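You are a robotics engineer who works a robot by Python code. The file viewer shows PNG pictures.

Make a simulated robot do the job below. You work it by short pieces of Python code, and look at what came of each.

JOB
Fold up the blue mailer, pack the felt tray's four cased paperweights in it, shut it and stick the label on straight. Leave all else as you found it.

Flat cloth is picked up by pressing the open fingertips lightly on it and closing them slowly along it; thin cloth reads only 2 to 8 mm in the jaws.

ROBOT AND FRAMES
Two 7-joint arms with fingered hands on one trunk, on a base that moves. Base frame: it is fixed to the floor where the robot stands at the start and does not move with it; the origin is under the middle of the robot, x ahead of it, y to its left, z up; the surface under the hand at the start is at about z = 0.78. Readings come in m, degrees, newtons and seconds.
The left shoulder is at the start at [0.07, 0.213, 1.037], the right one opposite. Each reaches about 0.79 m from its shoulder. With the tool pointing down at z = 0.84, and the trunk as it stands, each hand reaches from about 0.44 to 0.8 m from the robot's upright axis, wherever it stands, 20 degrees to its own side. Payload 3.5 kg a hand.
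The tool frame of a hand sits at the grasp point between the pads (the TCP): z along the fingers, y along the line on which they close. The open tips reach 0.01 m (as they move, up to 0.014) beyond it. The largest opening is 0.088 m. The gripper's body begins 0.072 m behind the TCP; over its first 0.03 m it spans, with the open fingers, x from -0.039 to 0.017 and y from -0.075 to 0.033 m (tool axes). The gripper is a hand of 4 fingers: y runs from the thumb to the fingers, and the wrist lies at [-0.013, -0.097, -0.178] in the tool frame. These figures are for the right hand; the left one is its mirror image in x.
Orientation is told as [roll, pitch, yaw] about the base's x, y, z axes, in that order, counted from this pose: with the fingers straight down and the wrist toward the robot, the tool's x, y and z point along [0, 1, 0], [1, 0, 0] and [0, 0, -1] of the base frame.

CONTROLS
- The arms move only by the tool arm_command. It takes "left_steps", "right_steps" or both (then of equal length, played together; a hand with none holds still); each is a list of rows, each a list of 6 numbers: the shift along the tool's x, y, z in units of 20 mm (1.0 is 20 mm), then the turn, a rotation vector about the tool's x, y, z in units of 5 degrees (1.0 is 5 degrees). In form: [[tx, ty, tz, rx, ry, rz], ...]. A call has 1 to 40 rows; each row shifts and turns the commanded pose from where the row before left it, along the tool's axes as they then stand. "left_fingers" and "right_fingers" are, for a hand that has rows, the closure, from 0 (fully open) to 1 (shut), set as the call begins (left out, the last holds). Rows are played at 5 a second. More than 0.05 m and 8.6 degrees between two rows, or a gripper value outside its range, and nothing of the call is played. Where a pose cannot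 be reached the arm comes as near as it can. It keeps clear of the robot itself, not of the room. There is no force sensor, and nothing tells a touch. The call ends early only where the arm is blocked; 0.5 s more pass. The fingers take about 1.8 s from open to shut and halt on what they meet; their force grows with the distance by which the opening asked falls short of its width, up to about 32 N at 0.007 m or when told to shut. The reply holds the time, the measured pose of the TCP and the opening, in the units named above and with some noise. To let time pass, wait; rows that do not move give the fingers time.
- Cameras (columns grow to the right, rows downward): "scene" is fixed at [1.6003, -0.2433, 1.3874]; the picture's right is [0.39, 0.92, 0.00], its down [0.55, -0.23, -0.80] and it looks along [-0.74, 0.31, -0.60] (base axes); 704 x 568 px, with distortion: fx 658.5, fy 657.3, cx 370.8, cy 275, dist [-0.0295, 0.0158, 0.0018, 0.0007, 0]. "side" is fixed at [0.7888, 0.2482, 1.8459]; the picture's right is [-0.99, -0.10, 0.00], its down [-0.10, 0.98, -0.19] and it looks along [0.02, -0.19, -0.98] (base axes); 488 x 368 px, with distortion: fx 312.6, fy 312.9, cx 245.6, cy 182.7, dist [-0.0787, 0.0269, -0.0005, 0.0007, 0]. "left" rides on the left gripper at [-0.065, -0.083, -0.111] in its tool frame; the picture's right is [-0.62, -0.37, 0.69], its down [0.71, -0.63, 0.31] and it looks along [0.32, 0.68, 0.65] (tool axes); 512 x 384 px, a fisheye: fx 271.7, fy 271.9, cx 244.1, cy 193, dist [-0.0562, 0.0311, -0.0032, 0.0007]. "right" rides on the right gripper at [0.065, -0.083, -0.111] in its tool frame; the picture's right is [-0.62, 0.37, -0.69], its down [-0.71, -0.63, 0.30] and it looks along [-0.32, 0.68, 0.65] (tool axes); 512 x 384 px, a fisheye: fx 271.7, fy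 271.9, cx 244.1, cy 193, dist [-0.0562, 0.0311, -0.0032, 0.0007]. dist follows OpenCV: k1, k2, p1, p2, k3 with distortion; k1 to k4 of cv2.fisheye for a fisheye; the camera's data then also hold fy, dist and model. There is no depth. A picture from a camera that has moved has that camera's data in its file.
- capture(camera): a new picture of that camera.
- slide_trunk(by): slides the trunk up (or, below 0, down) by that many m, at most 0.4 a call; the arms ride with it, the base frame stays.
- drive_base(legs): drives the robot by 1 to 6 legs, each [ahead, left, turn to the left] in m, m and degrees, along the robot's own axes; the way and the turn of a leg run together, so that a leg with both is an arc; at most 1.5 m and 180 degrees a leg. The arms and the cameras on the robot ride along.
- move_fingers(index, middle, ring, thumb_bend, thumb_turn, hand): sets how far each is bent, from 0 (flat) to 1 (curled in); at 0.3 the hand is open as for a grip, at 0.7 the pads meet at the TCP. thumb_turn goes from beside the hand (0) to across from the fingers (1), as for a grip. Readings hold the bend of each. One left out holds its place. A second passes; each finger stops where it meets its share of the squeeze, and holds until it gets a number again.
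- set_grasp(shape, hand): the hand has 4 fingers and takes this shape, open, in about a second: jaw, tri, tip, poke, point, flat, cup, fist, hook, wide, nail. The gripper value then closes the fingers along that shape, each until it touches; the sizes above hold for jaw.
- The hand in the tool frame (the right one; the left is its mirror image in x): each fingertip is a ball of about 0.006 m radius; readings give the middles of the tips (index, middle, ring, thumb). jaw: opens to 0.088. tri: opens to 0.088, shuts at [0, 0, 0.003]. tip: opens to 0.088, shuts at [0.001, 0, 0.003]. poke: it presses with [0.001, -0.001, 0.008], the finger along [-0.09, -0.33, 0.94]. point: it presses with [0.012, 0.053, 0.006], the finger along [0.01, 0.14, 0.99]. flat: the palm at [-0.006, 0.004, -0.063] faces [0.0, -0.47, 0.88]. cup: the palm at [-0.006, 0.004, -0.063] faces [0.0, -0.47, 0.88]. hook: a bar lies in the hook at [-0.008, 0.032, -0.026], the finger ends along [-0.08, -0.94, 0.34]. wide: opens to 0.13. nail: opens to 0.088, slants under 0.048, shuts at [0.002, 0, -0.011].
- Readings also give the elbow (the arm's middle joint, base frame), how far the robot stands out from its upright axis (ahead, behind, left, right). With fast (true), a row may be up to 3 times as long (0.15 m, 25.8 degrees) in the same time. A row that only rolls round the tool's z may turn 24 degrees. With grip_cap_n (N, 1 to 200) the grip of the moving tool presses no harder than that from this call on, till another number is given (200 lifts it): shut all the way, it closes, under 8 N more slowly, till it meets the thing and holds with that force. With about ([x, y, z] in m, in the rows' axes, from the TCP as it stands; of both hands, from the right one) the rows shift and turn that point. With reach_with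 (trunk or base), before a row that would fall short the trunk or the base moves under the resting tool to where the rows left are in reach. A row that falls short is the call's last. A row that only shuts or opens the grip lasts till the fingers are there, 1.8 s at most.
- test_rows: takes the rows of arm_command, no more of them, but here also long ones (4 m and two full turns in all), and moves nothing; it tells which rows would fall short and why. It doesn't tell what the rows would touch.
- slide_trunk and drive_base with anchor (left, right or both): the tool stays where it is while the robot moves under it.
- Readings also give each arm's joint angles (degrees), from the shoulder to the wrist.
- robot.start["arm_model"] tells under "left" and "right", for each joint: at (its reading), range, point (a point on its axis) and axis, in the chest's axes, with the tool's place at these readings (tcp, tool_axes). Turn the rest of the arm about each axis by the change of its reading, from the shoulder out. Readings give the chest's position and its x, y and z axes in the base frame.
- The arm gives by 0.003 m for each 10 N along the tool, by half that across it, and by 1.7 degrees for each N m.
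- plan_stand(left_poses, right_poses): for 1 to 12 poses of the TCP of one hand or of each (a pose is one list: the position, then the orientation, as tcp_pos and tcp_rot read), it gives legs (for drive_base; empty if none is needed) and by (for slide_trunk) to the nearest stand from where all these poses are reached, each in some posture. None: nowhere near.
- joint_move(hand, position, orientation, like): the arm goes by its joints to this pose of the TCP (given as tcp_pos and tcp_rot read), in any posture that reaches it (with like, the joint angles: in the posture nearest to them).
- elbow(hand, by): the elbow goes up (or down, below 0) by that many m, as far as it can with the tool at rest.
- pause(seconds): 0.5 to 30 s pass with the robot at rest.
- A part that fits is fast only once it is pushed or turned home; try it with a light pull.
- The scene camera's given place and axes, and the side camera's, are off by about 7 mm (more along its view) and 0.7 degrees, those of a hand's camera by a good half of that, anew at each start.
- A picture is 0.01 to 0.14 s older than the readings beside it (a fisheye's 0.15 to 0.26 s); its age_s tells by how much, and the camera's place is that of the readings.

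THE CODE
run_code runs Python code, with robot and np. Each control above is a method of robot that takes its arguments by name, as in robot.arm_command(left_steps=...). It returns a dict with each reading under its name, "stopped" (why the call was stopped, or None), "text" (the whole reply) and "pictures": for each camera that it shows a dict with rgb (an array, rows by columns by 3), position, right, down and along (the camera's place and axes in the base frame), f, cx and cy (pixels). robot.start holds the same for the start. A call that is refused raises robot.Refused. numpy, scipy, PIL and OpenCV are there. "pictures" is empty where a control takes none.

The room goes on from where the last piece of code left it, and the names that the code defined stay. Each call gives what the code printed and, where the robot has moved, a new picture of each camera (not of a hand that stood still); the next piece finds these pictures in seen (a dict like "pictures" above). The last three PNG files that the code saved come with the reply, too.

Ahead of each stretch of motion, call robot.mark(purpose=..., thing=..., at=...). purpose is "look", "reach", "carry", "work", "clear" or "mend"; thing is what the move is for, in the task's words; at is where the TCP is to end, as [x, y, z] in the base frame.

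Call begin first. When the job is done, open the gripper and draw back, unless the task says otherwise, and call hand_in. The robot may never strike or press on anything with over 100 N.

Request:
begin()

```text
The code runs in /workdir/runs/start0.
time_s: 0.0
left_tcp_pos: [0.4396, 0.3601, 0.8945]
left_tcp_rot: [0.1, 0.2, -0.1]
left_finger_gap: 0.0878
left_shape: jaw
left_bend: [0.3, 0.3, 0.3, 0.3, 0.97]
left_fingertips: [[-0.0054, 0.049, 0.0014], [0.0094, 0.0496, 0.0033], [0.0224, 0.0502, -0.0003], [0.0002, -0.0507, 0.0009]]
left_joint angles: [164.2, 14.0, -31.4, 126.7, -16.9, -1.0, -29.8]
left_elbow: [0.1679, 0.2982, 1.3011]
right_tcp_pos: [0.5576, -0.0654, 1.0048]
right_tcp_rot: [-0.2, 0.1, 0.0]
right_finger_gap: 0.0875
right_shape: jaw
right_bend: [0.3, 0.3, 0.3, 0.3, 0.97]
right_fingertips: [[0.0044, 0.0488, 0.0021], [-0.0091, 0.0504, 0.0028], [-0.0221, 0.0498, 0.0002], [-0.0002, -0.0497, 0.0015]]
right_joint angles: [144.7, 9.8, 50.7, 91.6, 53.4, -16.3, -9.0]
right_elbow: [0.2548, -0.2403, 1.269]
trunk travel left (down, up): [-0.6, 0.24]
robot x, y, heading: [0.0029, 0.0067, -0.2]
stands out: [0.622, 0.265, 0.426, 0.31]
chest position: [0.0034, 0.0, 1.0368]
chest axes: [[1.0, 0.0, -0.0028], [0.0, 1.0, -0.0009], [0.0028, 0.0009, 1.0]]
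at 0 s; pictures: scene, right, left, side
```

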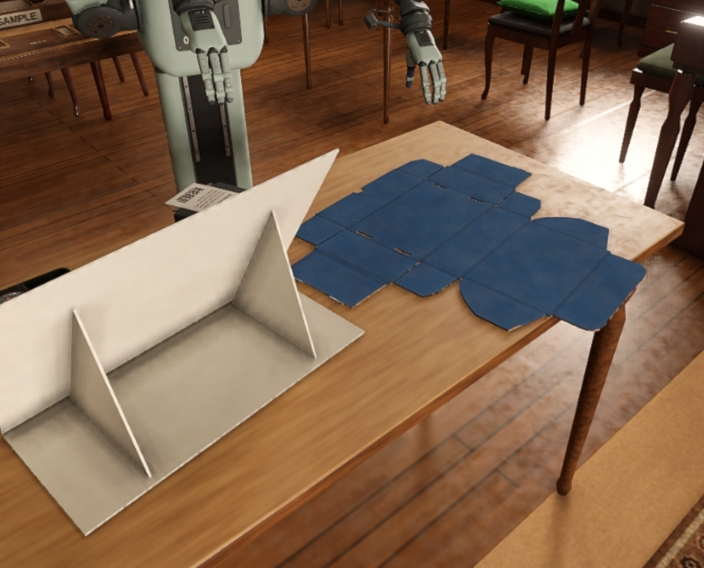

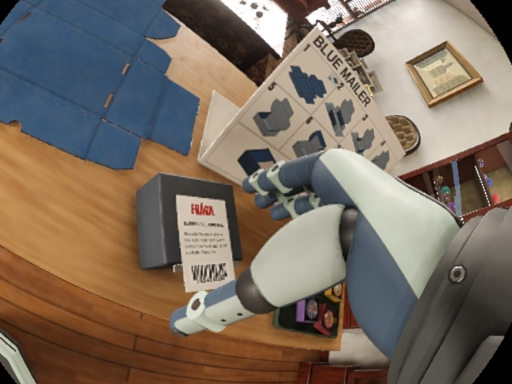

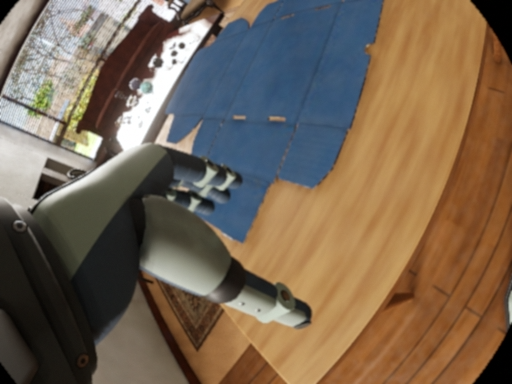

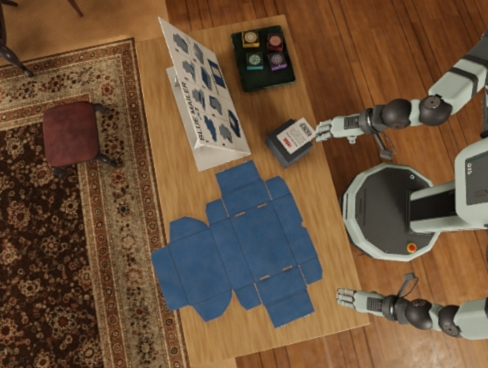

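```python
import numpy as np, cv2, os
from PIL import Image
print(robot.start.keys())
P0=robot.start['pictures']
for k,v in P0.items():
    print(k,{a:(b if a!='rgb' else b.shape) for a,b in v.items()})
print(robot.start['arm_model'])
print(os.getcwd(), os.listdir('.'))
def up(img,name,s=3,box=None):
    im=Image.fromarray(img)
    if box: im=im.crop(box)
    im=im.resize((int(im.width*s),int(im.height*s)),Image.LANCZOS); im.save(name)
up(P0['right']['rgb'],'a.png',3)
up(P0['side']['rgb'],'b.png',4,(130,0,390,368))
up(P0['scene']['rgb'],'c.png',3.5,(270,120,700,360))
```

```text
dict_keys(['stopped', 'text', 'time_s', 'left_tcp_pos', 'left_tcp_rot', 'left_finger_gap', 'left_shape', 'left_bend', 'left_fingertips', 'left_joint angles', 'left_elbow', 'right_tcp_pos', 'right_tcp_rot', 'right_finger_gap', 'right_shape', 'right_bend', 'right_fingertips', 'right_joint angles', 'right_elbow', 'trunk travel left (down, up)', 'robot x, y, heading', 'stands out', 'chest position', 'chest axes', 'pictures', 'arm_model'])
scene {'position': array([ 1.6003, -0.2433,  1.3874]), 'right': array([0.3877, 0.9218, 0.    ]), 'down': array([ 0.549 , -0.2309, -0.8033]), 'along': array([-0.7404,  0.3114, -0.5956]), 'f': 658.5, 'cx': 370.8, 'cy': 275.0, 'fy': 657.3, 'dist': array([-0.0295,  0.0158,  0.0018,  0.0007,  0.    ]), 'model': 'radial', 'age_s': 0.031, 'rgb': (568, 704, 3)}
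right {'position': array([0.4744, 0.    , 1.1162]), 'right': array([ 0.3682, -0.6187,  0.694 ]), 'down': array([-0.6305, -0.7147, -0.3027]), 'along': array([ 0.6833, -0.3261, -0.6532]), 'f': 271.7, 'cx': 244.1, 'cy': 193.0, 'fy': 271.9, 'dist': array([-0.0562,  0.0311, -0.0032,  0.0007]), 'model': 'fisheye', 'age_s': 0.207, 'rgb': (384, 512, 3)}
left {'position': array([0.3564, 0.295 , 1.0061]), 'right': array([-0.3698, -0.6202, -0.6918]), 'down': array([-0.6298,  0.7147, -0.3042]), 'along': array([ 0.6832,  0.3232, -0.6548]), 'f': 271.7, 'cx': 244.1, 'cy': 193.0, 'fy': 271.9, 'dist': array([-0.0562,  0.0311, -0.0032,  0.0007]), 'model': 'fisheye', 'age_s': 0.192, 'rgb': (384, 512, 3)}
side {'position': array([0.7888, 0.2482, 1.8459]), 'right': array([-0.9947, -0.1024,  0.    ]), 'down': array([-0.1006,  0.9768, -0.1892]), 'along': array([ 0.0194, -0.1882, -0.9819]), 'f': 312.6, 'cx': 245.6, 'cy': 182.7, 'fy': 312.9, 'dist': array([-0.0787,  0.0269, -0.0005,  0.0007,  0.    ]), 'model': 'radial', 'age_s': 0.047, 'rgb': (368, 488, 3)}
{'left': {'at': [164.25, 14.03, -31.37, 126.74, -16.86, -0.95, -29.77], 'range': [[-66.0, 170.0], [-23.0, 147.0], [-147.0, 147.0], [2.0, 144.0], [-84.0, 84.0], [-115.0, 115.0], [-172.0, 172.0]], 'point': [[0.0671, 0.1445, 0.0005], [0.0671, 0.212, 0.0005], [0.0902, 0.2334, 0.0833], [0.1669, 0.2979, 0.2662], [0.292, 0.37, 0.0956], [0.3366, 0.3706, 0.0387], [0.3699, 0.3707, -0.0051]], 'axis': [[0.0, -1.0, -0.0009], [-0.9632, -0.0002, 0.2688], [-0.2608, -0.2417, -0.9347], [-0.5571, 0.8284, -0.0587], [0.6806, 0.496, 0.5392], [0.3952, -0.8683, 0.2998], [-0.6055, -0.0008, 0.7958]], 'slides': [False, False, False, False, False, False, False], 'tcp': [0.4343, 0.3582, -0.1387], 'tool_axes': [[-0.0001, 1.0, 0.0009], [1.0, 0.0001, 0.0046], [0.0046, 0.0009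, -1.0]]}, 'right': {'at': [144.67, 9.84, 50.72, 91.61, 53.43, -16.33, -8.97], 'range': [[-66.0, 170.0], [-23.0, 147.0], [-147.0, 147.0], [2.0, 144.0], [-84.0, 84.0], [-115.0, 115.0], [-172.0, 172.0]], 'point': [[0.0671, -0.1463, 0.0002], [0.0671, -0.2138, 0.0002], [0.1174, -0.229, 0.0715], [0.2518, -0.2423, 0.2304], [0.3966, -0.0766, 0.1918], [0.4546, -0.0797, 0.1487], [0.488, -0.0797, 0.105]], 'axis': [[0.0, -1.0, -0.0009], [0.8174, 0.0005, -0.576], [0.5676, -0.1715, 0.8053], [-0.5705, 0.6233, 0.5348], [-0.584, 0.1501, -0.7978], [-0.1239, -0.9877, -0.0951], [0.6057, 0.0007, -0.7957]], 'slides': [False, False, False, False, False, False, False], 'tcp': [0.5524, -0.067, -0.0286], 'tool_axes': [[-0.0002, 1.0, 0.0007], [1.0, 0.0002, 0.0048], [0.0048, 0.0007, -1.0]]}}
/workdir/runs/start0 ['now.json', '.link', '.new', '.mark', '.shown', 'printed.txt', 'pics']
at 0 s; pictures: a.png, b.png, c.png
```

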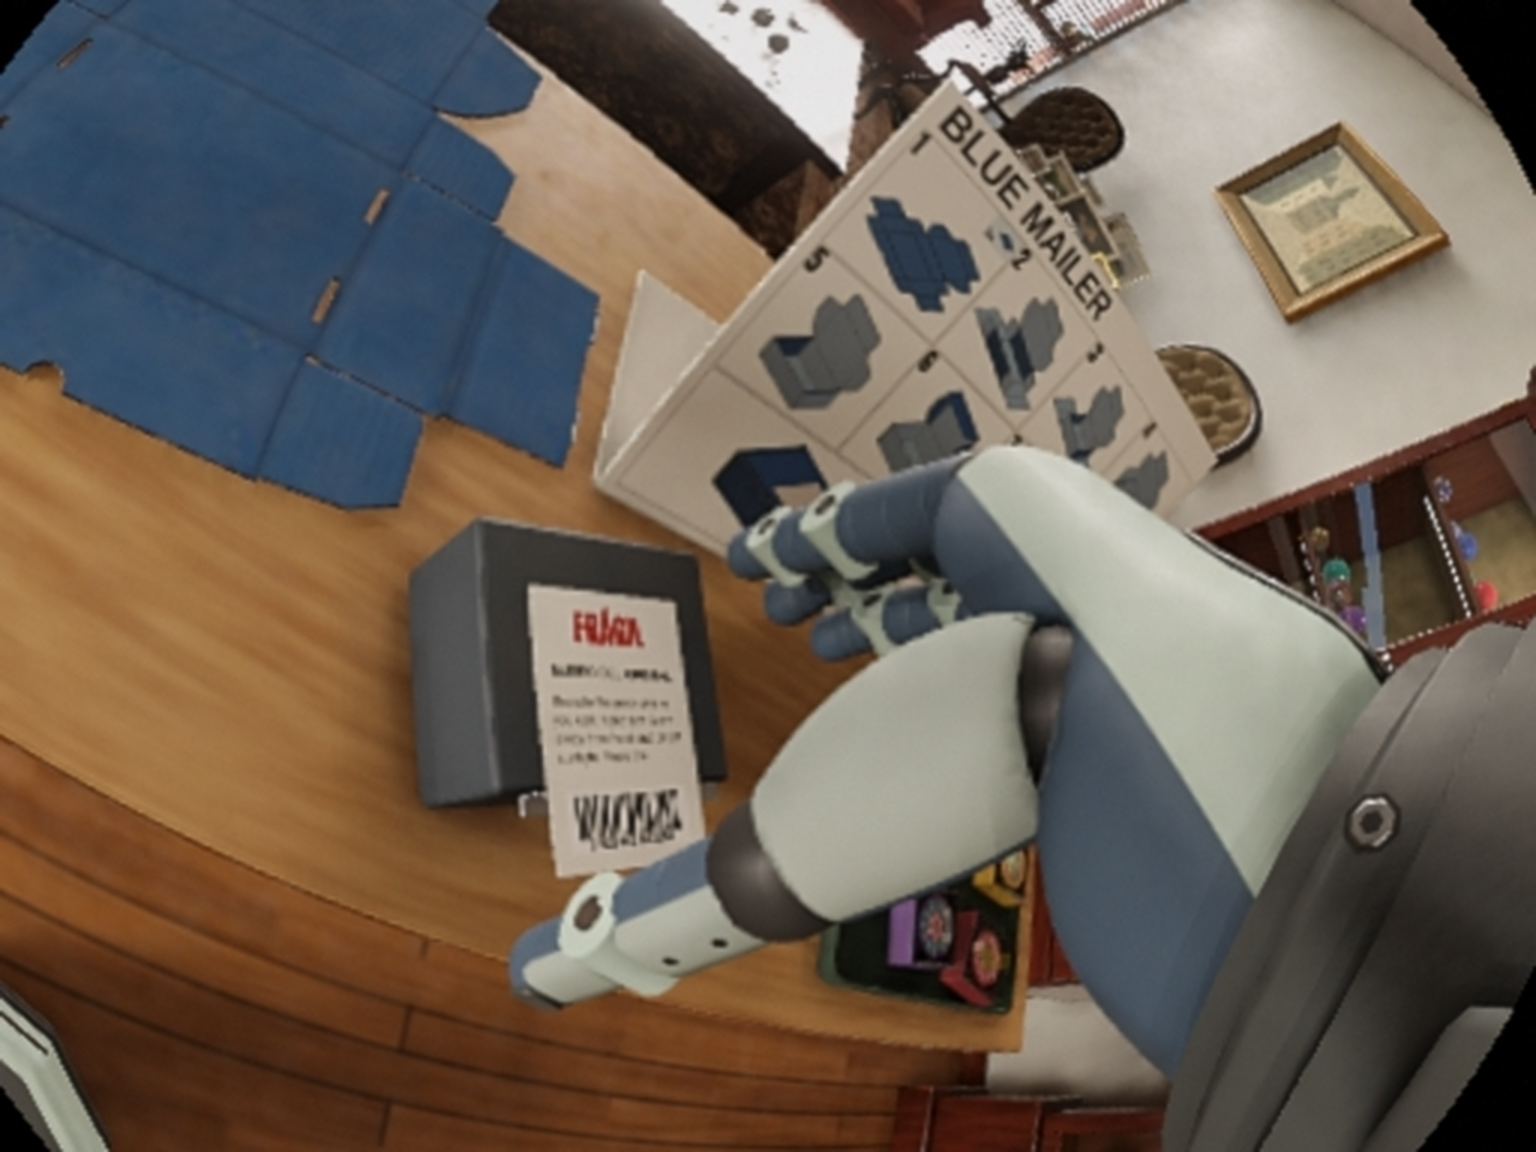

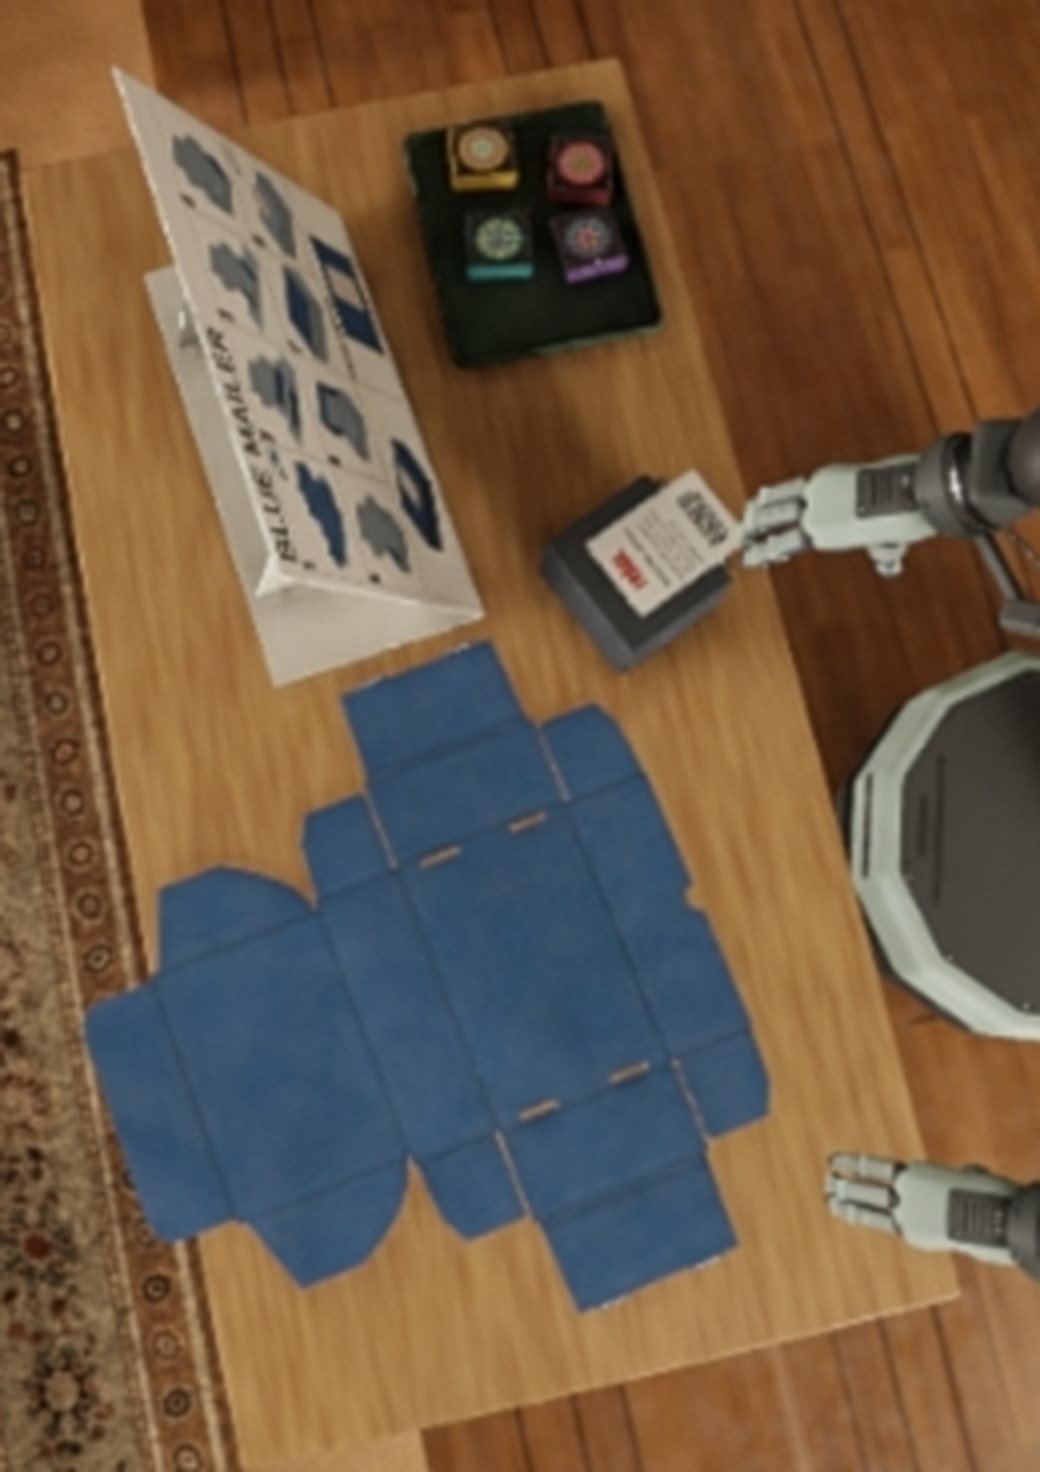

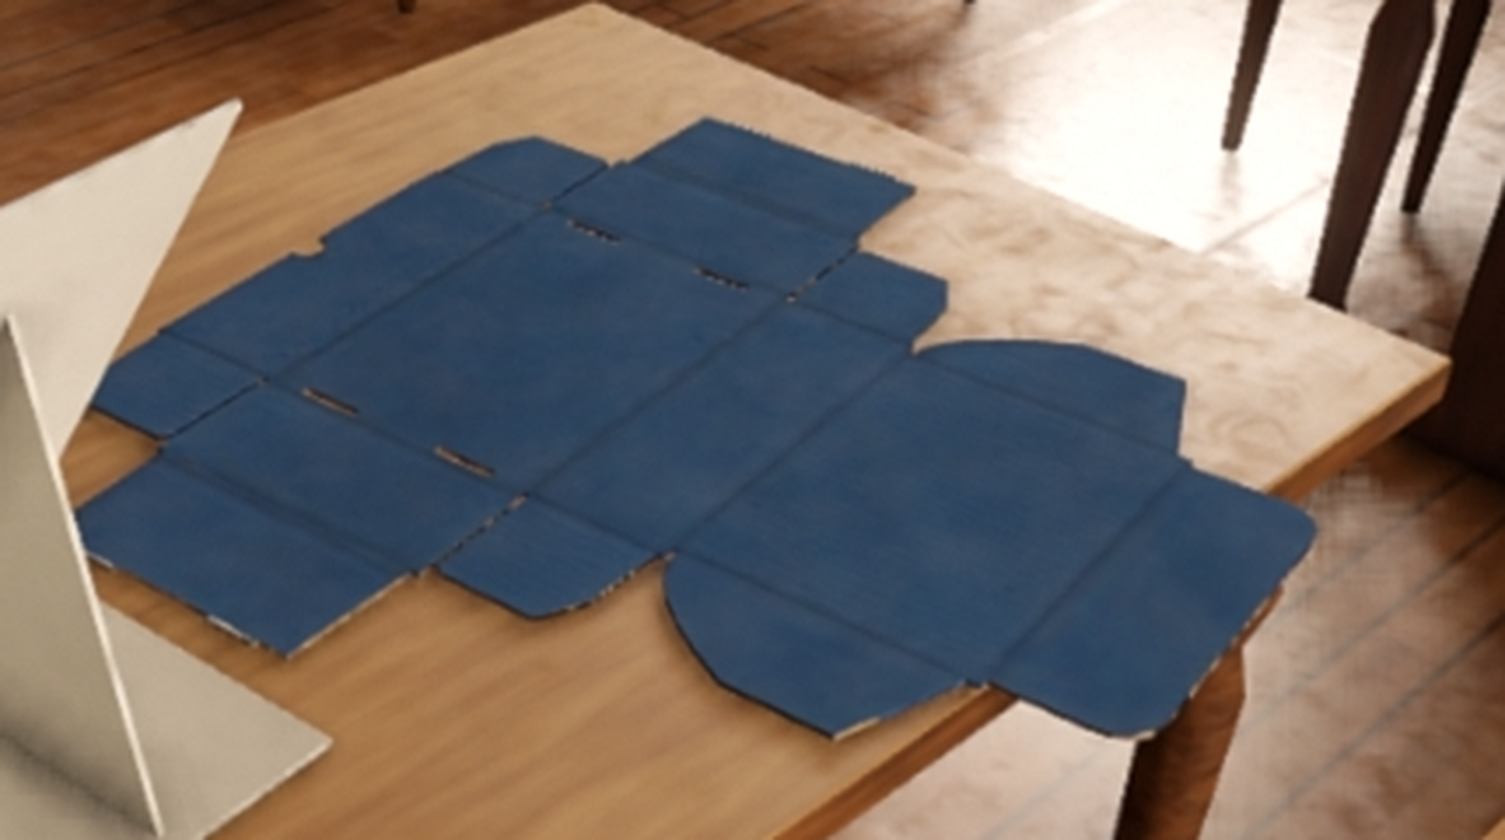

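```python
lib = r'''
import numpy as np, cv2
from PIL import Image, ImageDraw
from scipy.spatial.transform import Rotation as Rot
def camR(c): return np.array([c['right'],c['down'],c['along']],float)
def proj(c,X):
    X=np.atleast_2d(np.asarray(X,float))
    q=(X-np.asarray(c['position']))@camR(c).T
    d=np.asarray(c['dist'])
    if c['model']=='fisheye':
        r=np.hypot(q[:,0],q[:,1]); th=np.arctan2(r,q[:,2])
        thd=th*(1+d[0]*th**2+d[1]*th**4+d[2]*th**6+d[3]*th**8)
        s=thd/np.maximum(r,1e-12); x=q[:,0]*s; y=q[:,1]*s
    else:
        a=q[:,0]/q[:,2]; b=q[:,1]/q[:,2]; r2=a*a+b*b
        k=1+d[0]*r2+d[1]*r2**2+d[4]*r2**3
        x=a*k+2*d[2]*a*b+d[3]*(r2+2*a*a); y=b*k+d[2]*(r2+2*b*b)+2*d[3]*a*b
    return np.stack([c['f']*x+c['cx'],c['fy']*y+c['cy']],1)
def ray(c,uv):
    uv=np.atleast_2d(np.asarray(uv,float))
    x=(uv[:,0]-c['cx'])/c['f']; y=(uv[:,1]-c['cy'])/c['fy']; d=np.asarray(c['dist'])
    if c['model']=='fisheye':
        thd=np.hypot(x,y); th=thd.copy()
        for i in range(20):
            f=th*(1+d[0]*th**2+d[1]*th**4+d[2]*th**6+d[3]*th**8)-thd
            fp=1+3*d[0]*th**2+5*d[1]*th**4+7*d[2]*th**6+9*d[3]*th**8
            th-=f/fp
        s=np.sin(th)/np.maximum(thd,1e-12)
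        q=np.stack([x*s,y*s,np.cos(th)],1)
    else:
        a,b=x.copy(),y.copy()
        for i in range(30):
            r2=a*a+b*b; k=1+d[0]*r2+d[1]*r2**2+d[4]*r2**3
            a=(x-2*d[2]*a*b-d[3]*(r2+2*a*a))/k; b=(y-d[2]*(r2+2*b*b)-2*d[3]*a*b)/k
        q=np.stack([a,b,np.ones_like(a)],1); q/=np.linalg.norm(q,axis=1)[:,None]
    return q@camR(c)
def onz(c,uv,z):
    r=ray(c,uv); p=np.asarray(c['position']); t=(z-p[2])/r[:,2]
    return p+r*t[:,None]
def onplane(c,uv,p0,n):
    r=ray(c,uv); p=np.asarray(c['position']); t=((np.asarray(p0)-p)@n)/(r@n)
    return p+r*t[:,None]
def tri(obs):
    A=np.zeros((3,3)); b=np.zeros(3)
    for c,uv in obs:
        r=ray(c,uv)[0]; M=np.eye(3)-np.outer(r,r); A+=M; b+=M@np.asarray(c['position'])
    X=np.linalg.solve(A,b)
    return X,[round(float(np.linalg.norm(proj(c,X)[0]-uv)),1) for c,uv in obs]
def rect(c,o,ex,ey,w,h,res):
    # image: columns along ex, rows along ey from origin o
    u,v=np.meshgrid(np.arange(int(w/res))*res,np.arange(int(h/res))*res)
    X=np.asarray(o)+u.reshape(-1,1)*np.asarray(ex)+v.reshape(-1,1)*np.asarray(ey)
    p=proj(c,X).astype(np.float32)
    return cv2.remap(c['rgb'],p[:,0].reshape(u.shape),p[:,1].reshape(u.shape),cv2.INTER_CUBIC)
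def up(img,name,s=3,box=None,grid=0):
    im=Image.fromarray(img)
    if box: im=im.crop(box)
    im=im.resize((int(im.width*s),int(im.height*s)),Image.LANCZOS)
    if grid:
        d=ImageDraw.Draw(im); x0,y0=(box[0],box[1]) if box else (0,0)
        for x in range(-(-x0//grid)*grid,x0+int(im.width/s),grid):
            d.line([((x-x0+.5)*s,0),((x-x0+.5)*s,8)],fill=(255,255,0)); d.text(((x-x0+.5)*s+2,8),str(x),fill=(255,255,0))
        for y in range(-(-y0//grid)*grid,y0+int(im.height/s),grid):
            d.line([(0,(y-y0+.5)*s),(8,(y-y0+.5)*s)],fill=(255,255,0)); d.text((10,(y-y0+.5)*s-4),str(y),fill=(255,255,0))
    if name: im.save(name)
    return im
'''
open('lib.py','w').write(lib); exec(lib)
def avgcap(cam,n=8):
    ims=[]
    for i in range(n):
        r=robot.capture(camera=cam); c=r['pictures'][cam]; ims.append(c['rgb'].astype(float))
    c=dict(c); c['rgb']=np.clip(np.mean(ims,0)+.5,0,255).astype(np.uint8); return c,r
C0={}
for cam in ['scene','side','left','right']:
    C0[cam],r=avgcap(cam,6)
print(r['time_s'] if 'time_s' in r else r.keys())
for cam,n in [('scene','a.png'),('side','b.png')]:
    im=rect(C0[cam],[1.2,0.65,0.78],[0,-1,0],[-1,0,0],1.3,0.85,0.001)
    Image.fromarray(im).save(n)
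a=rect(C0['left'],[1.2,0.65,0.78],[0,-1,0],[-1,0,0],1.3,0.85,0.001)
b=rect(C0['right'],[1.2,0.65,0.78],[0,-1,0],[-1,0,0],1.3,0.85,0.001)
Image.fromarray(np.vstack([a,b])).save('c.png')
```

```text
dict_keys(['stopped', 'text', 'taken', 'pictures'])
at 0 s; pictures: a.png, b.png, c.png
```

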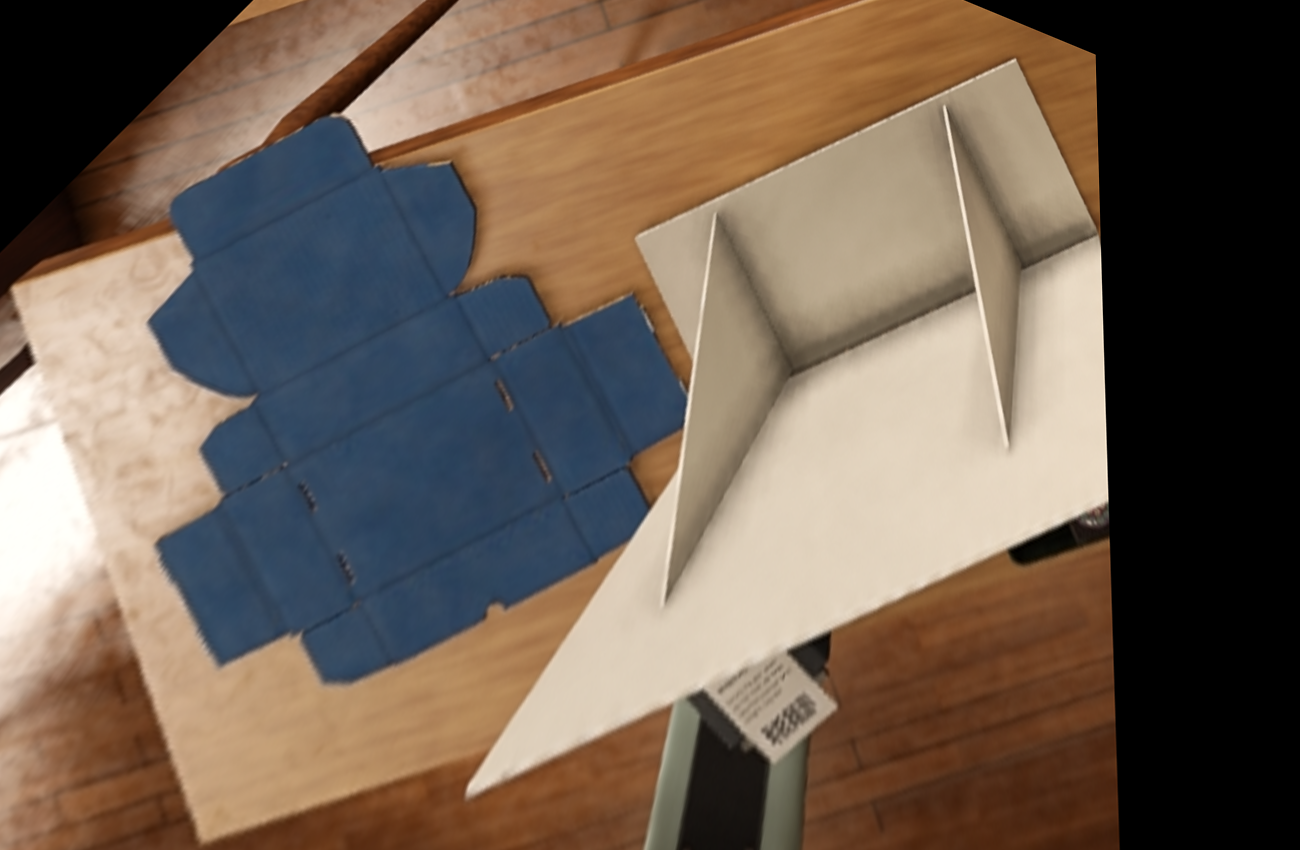

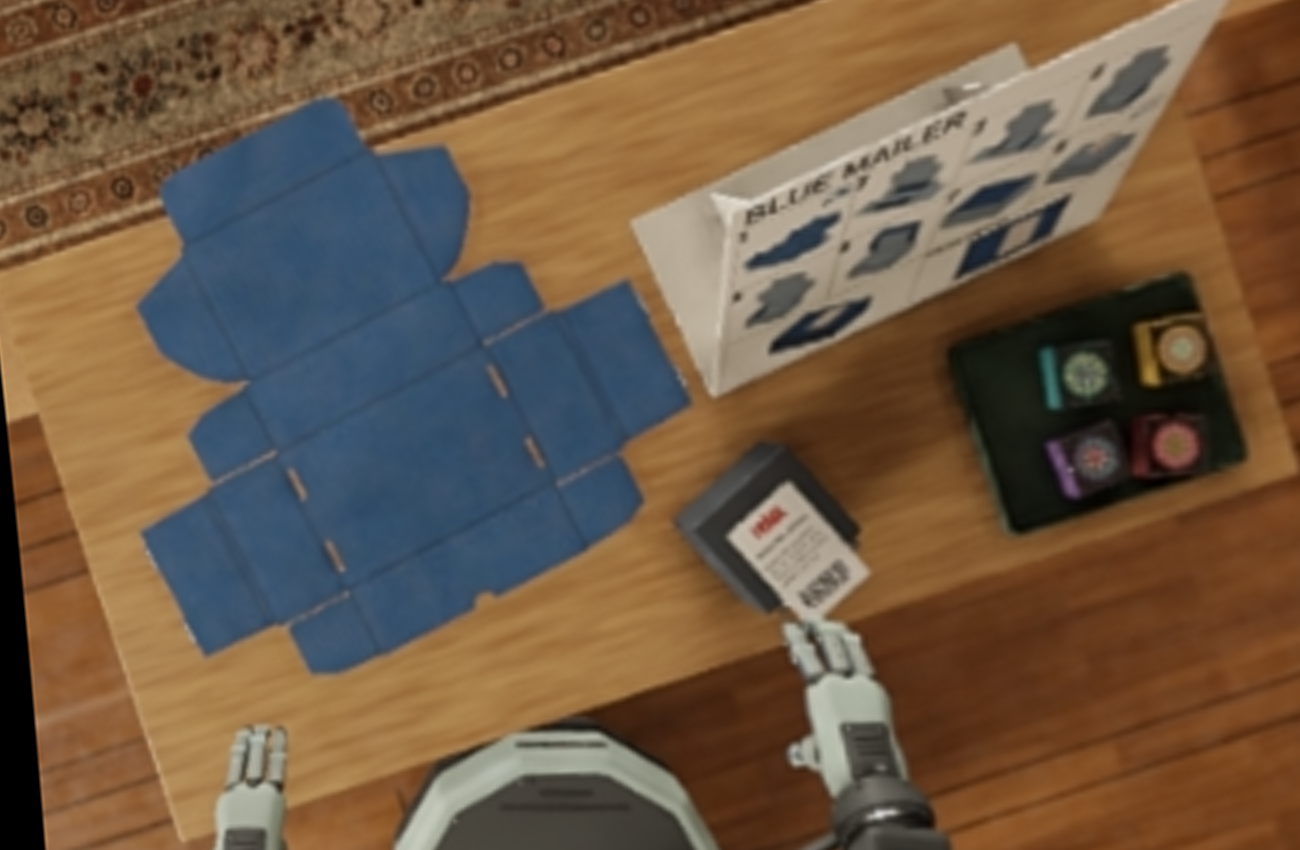

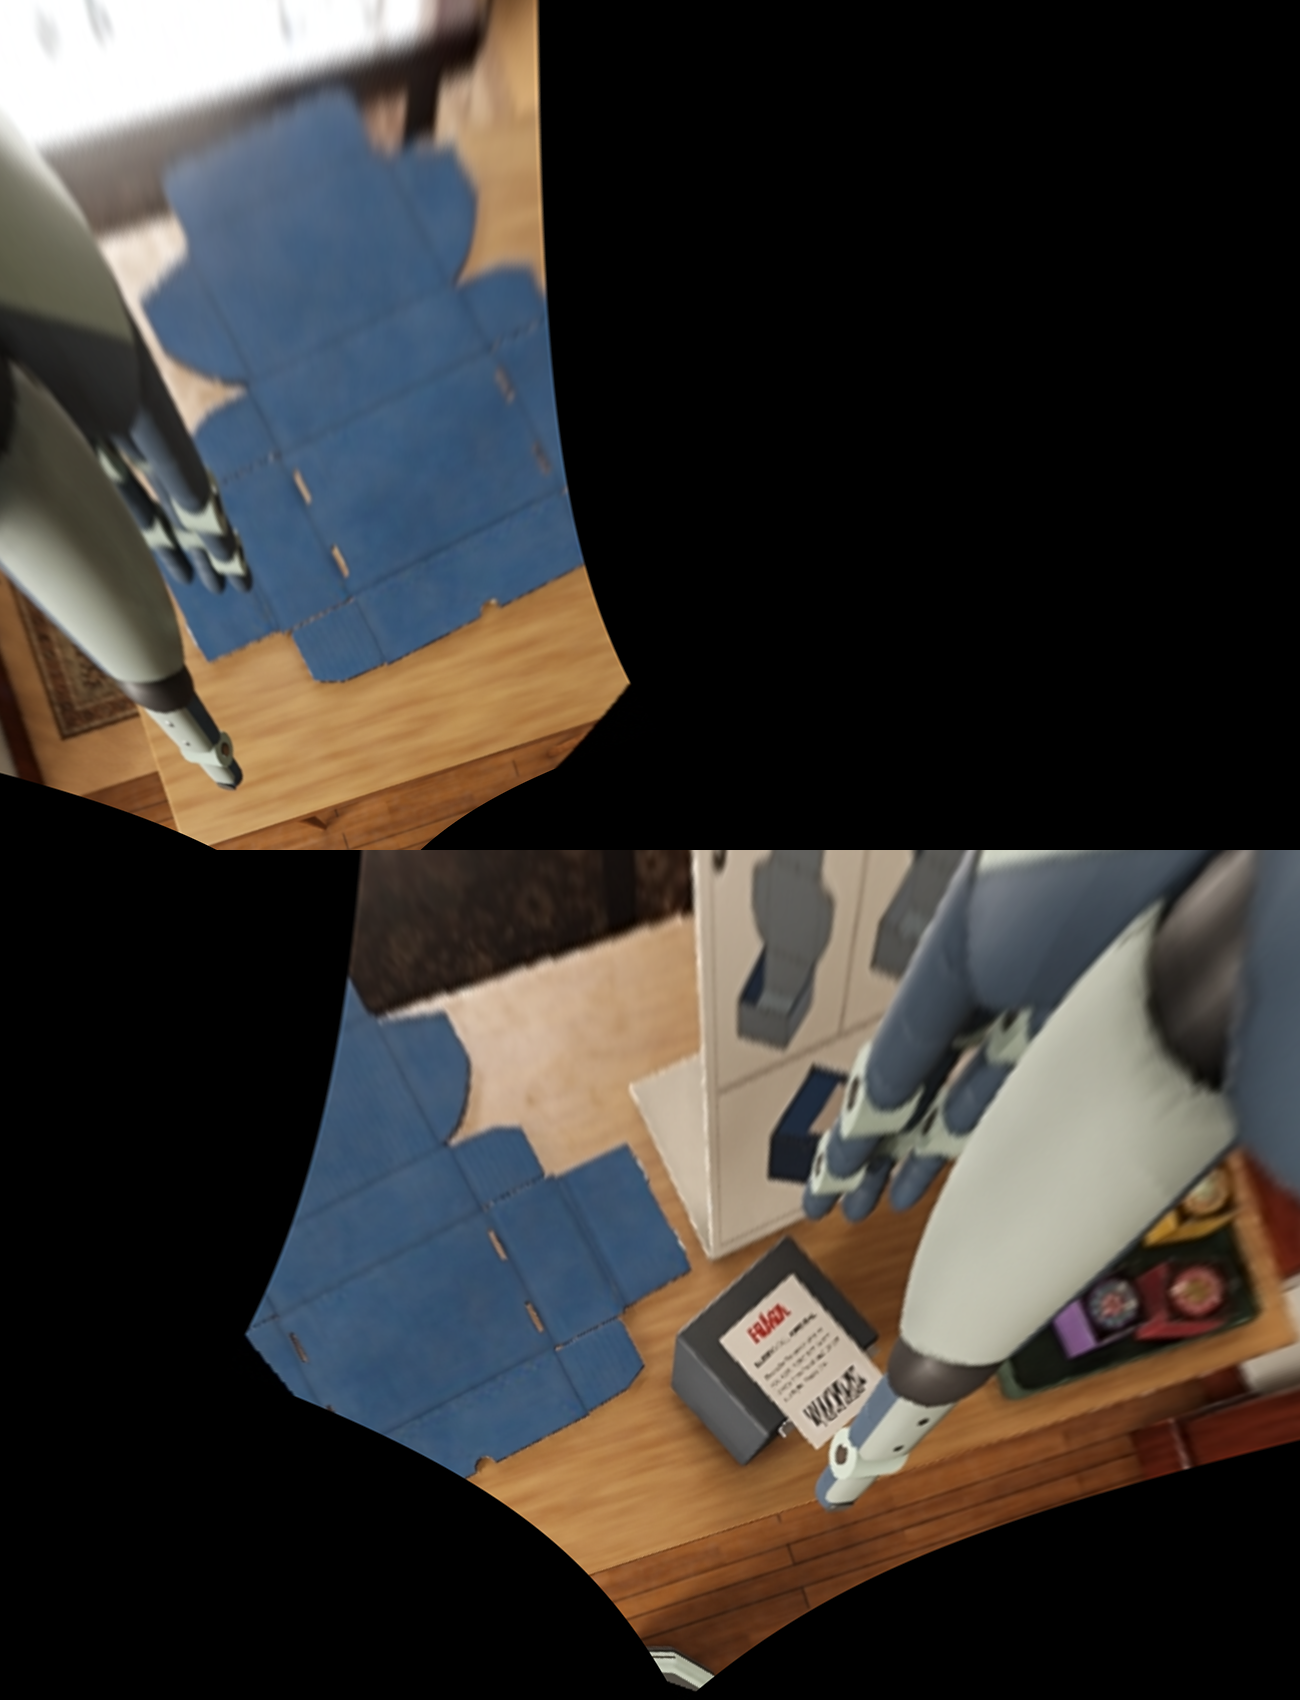

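```python
R,S,Sc=C0['right'],C0['side'],C0['scene']
TL,e=tri([(R,(316.5,27)),(S,(197.5,143.5)),(Sc,(338,149))]); print(TL,e)
TR,e=tri([(R,(405,153)),(S,(158.6,16.5))]); print(TR,e)
BL,e=tri([(R,(198.5,160.5)),(S,(250.5,153))]); print(BL,e)
ex=(TR-TL); w=np.linalg.norm(ex); ex/=w; ey=BL-TL; ey-=ex*(ex@ey); h=np.linalg.norm(ey); ey/=h
print(w,h,ex,ey)
o=TL-0.01*ex-0.01*ey
Image.fromarray(rect(R,o,ex,ey,w+.02,h+.02,0.0003)).save('a.png')
Image.fromarray(rect(S,o,ex,ey,w+.02,h+.02,0.0003)).save('b.png')
CARD=(o,ex,ey,w,h)
```

```text
[ 9.39823889e-01 -9.87543147e-04  1.04502046e+00] [2.7, 1.8, 6.0]
[ 1.11626051 -0.3856704   1.04250642] [0.6, 0.6]
[ 0.80330703 -0.06491355  0.7705478 ] [1.2, 0.6]
0.4232222838166192 0.31313042025216625 [ 0.41688879 -0.90893809 -0.00594024] [-0.43973268 -0.1959573  -0.87649068]
at 0 s; pictures: a.png, b.png
```

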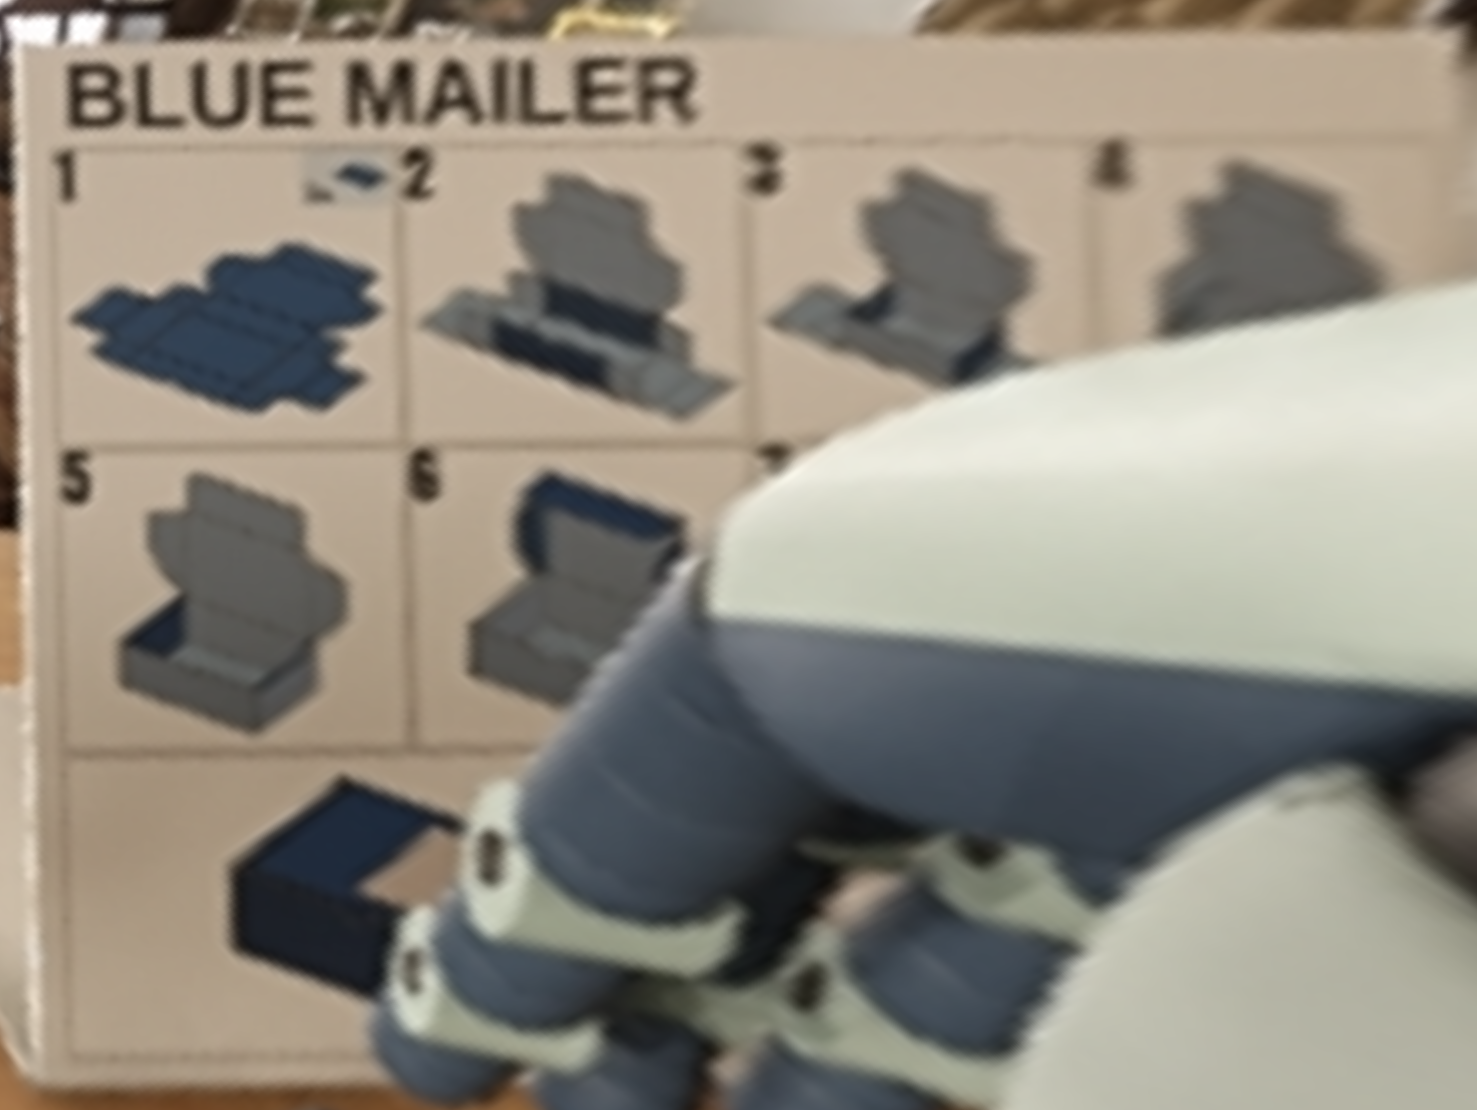

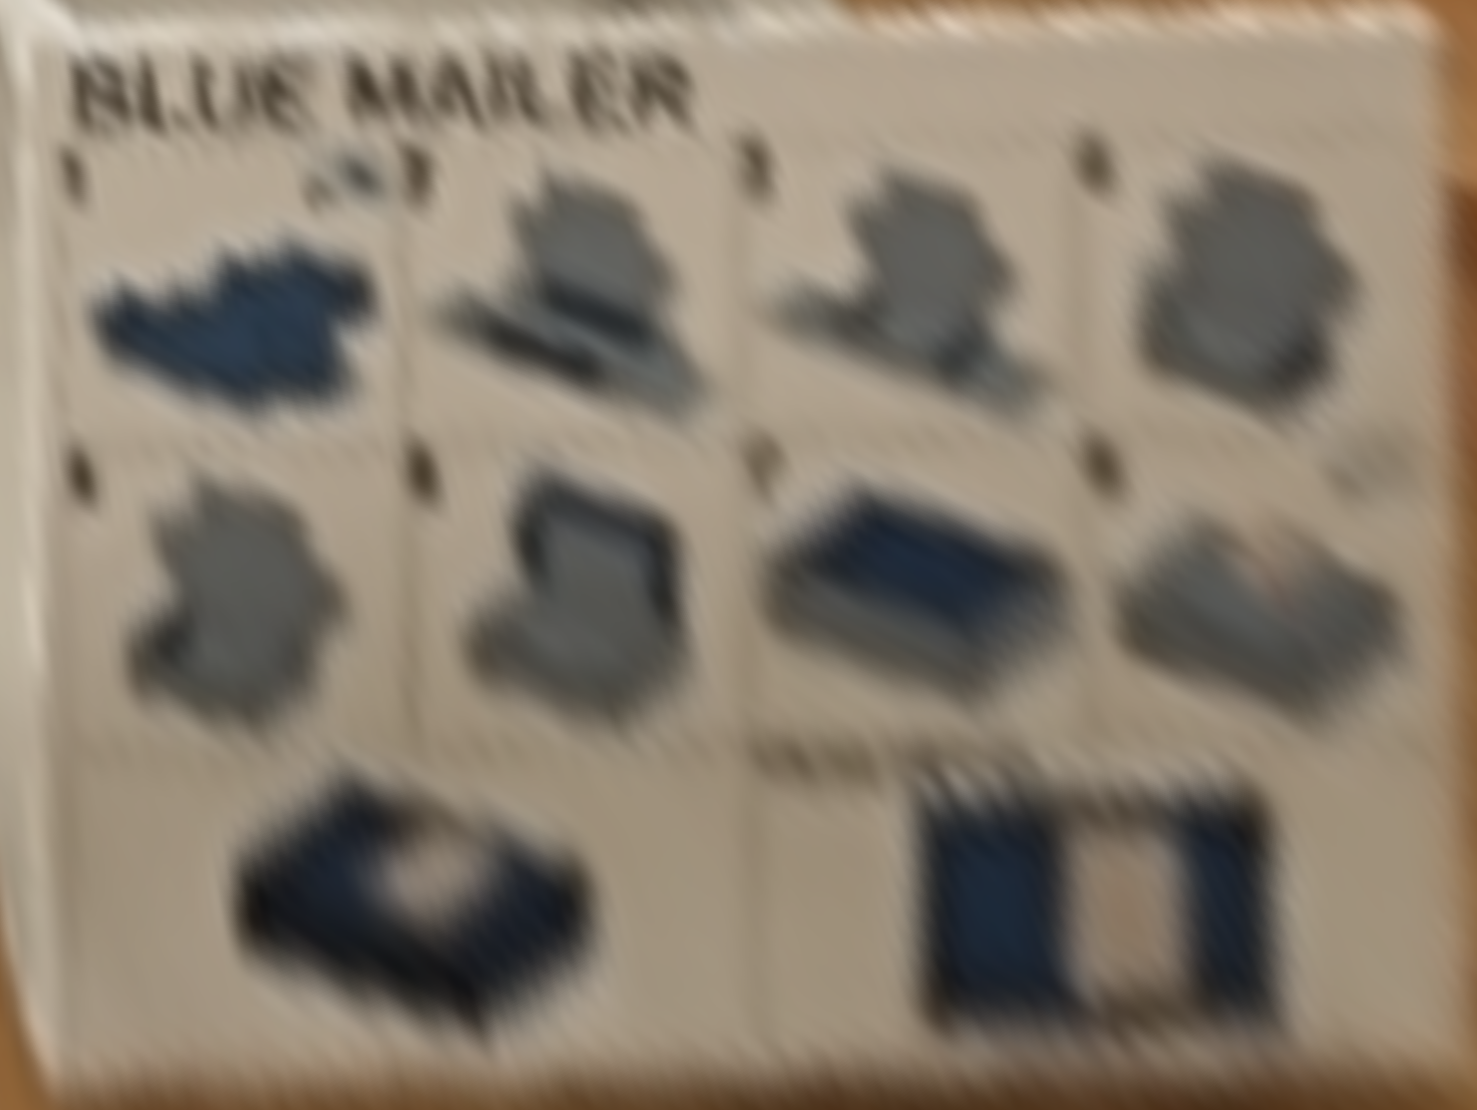

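```python
up(Sc['rgb'],'a.png',7,(280,190,480,330),grid=10)
up(Sc['rgb'],'b.png',7,(380,110,580,250),grid=10)
up(Sc['rgb'],'c.png',6,(450,200,700,340),grid=10)
```

```text
at 0 s; pictures: a.png, b.png, c.png
```

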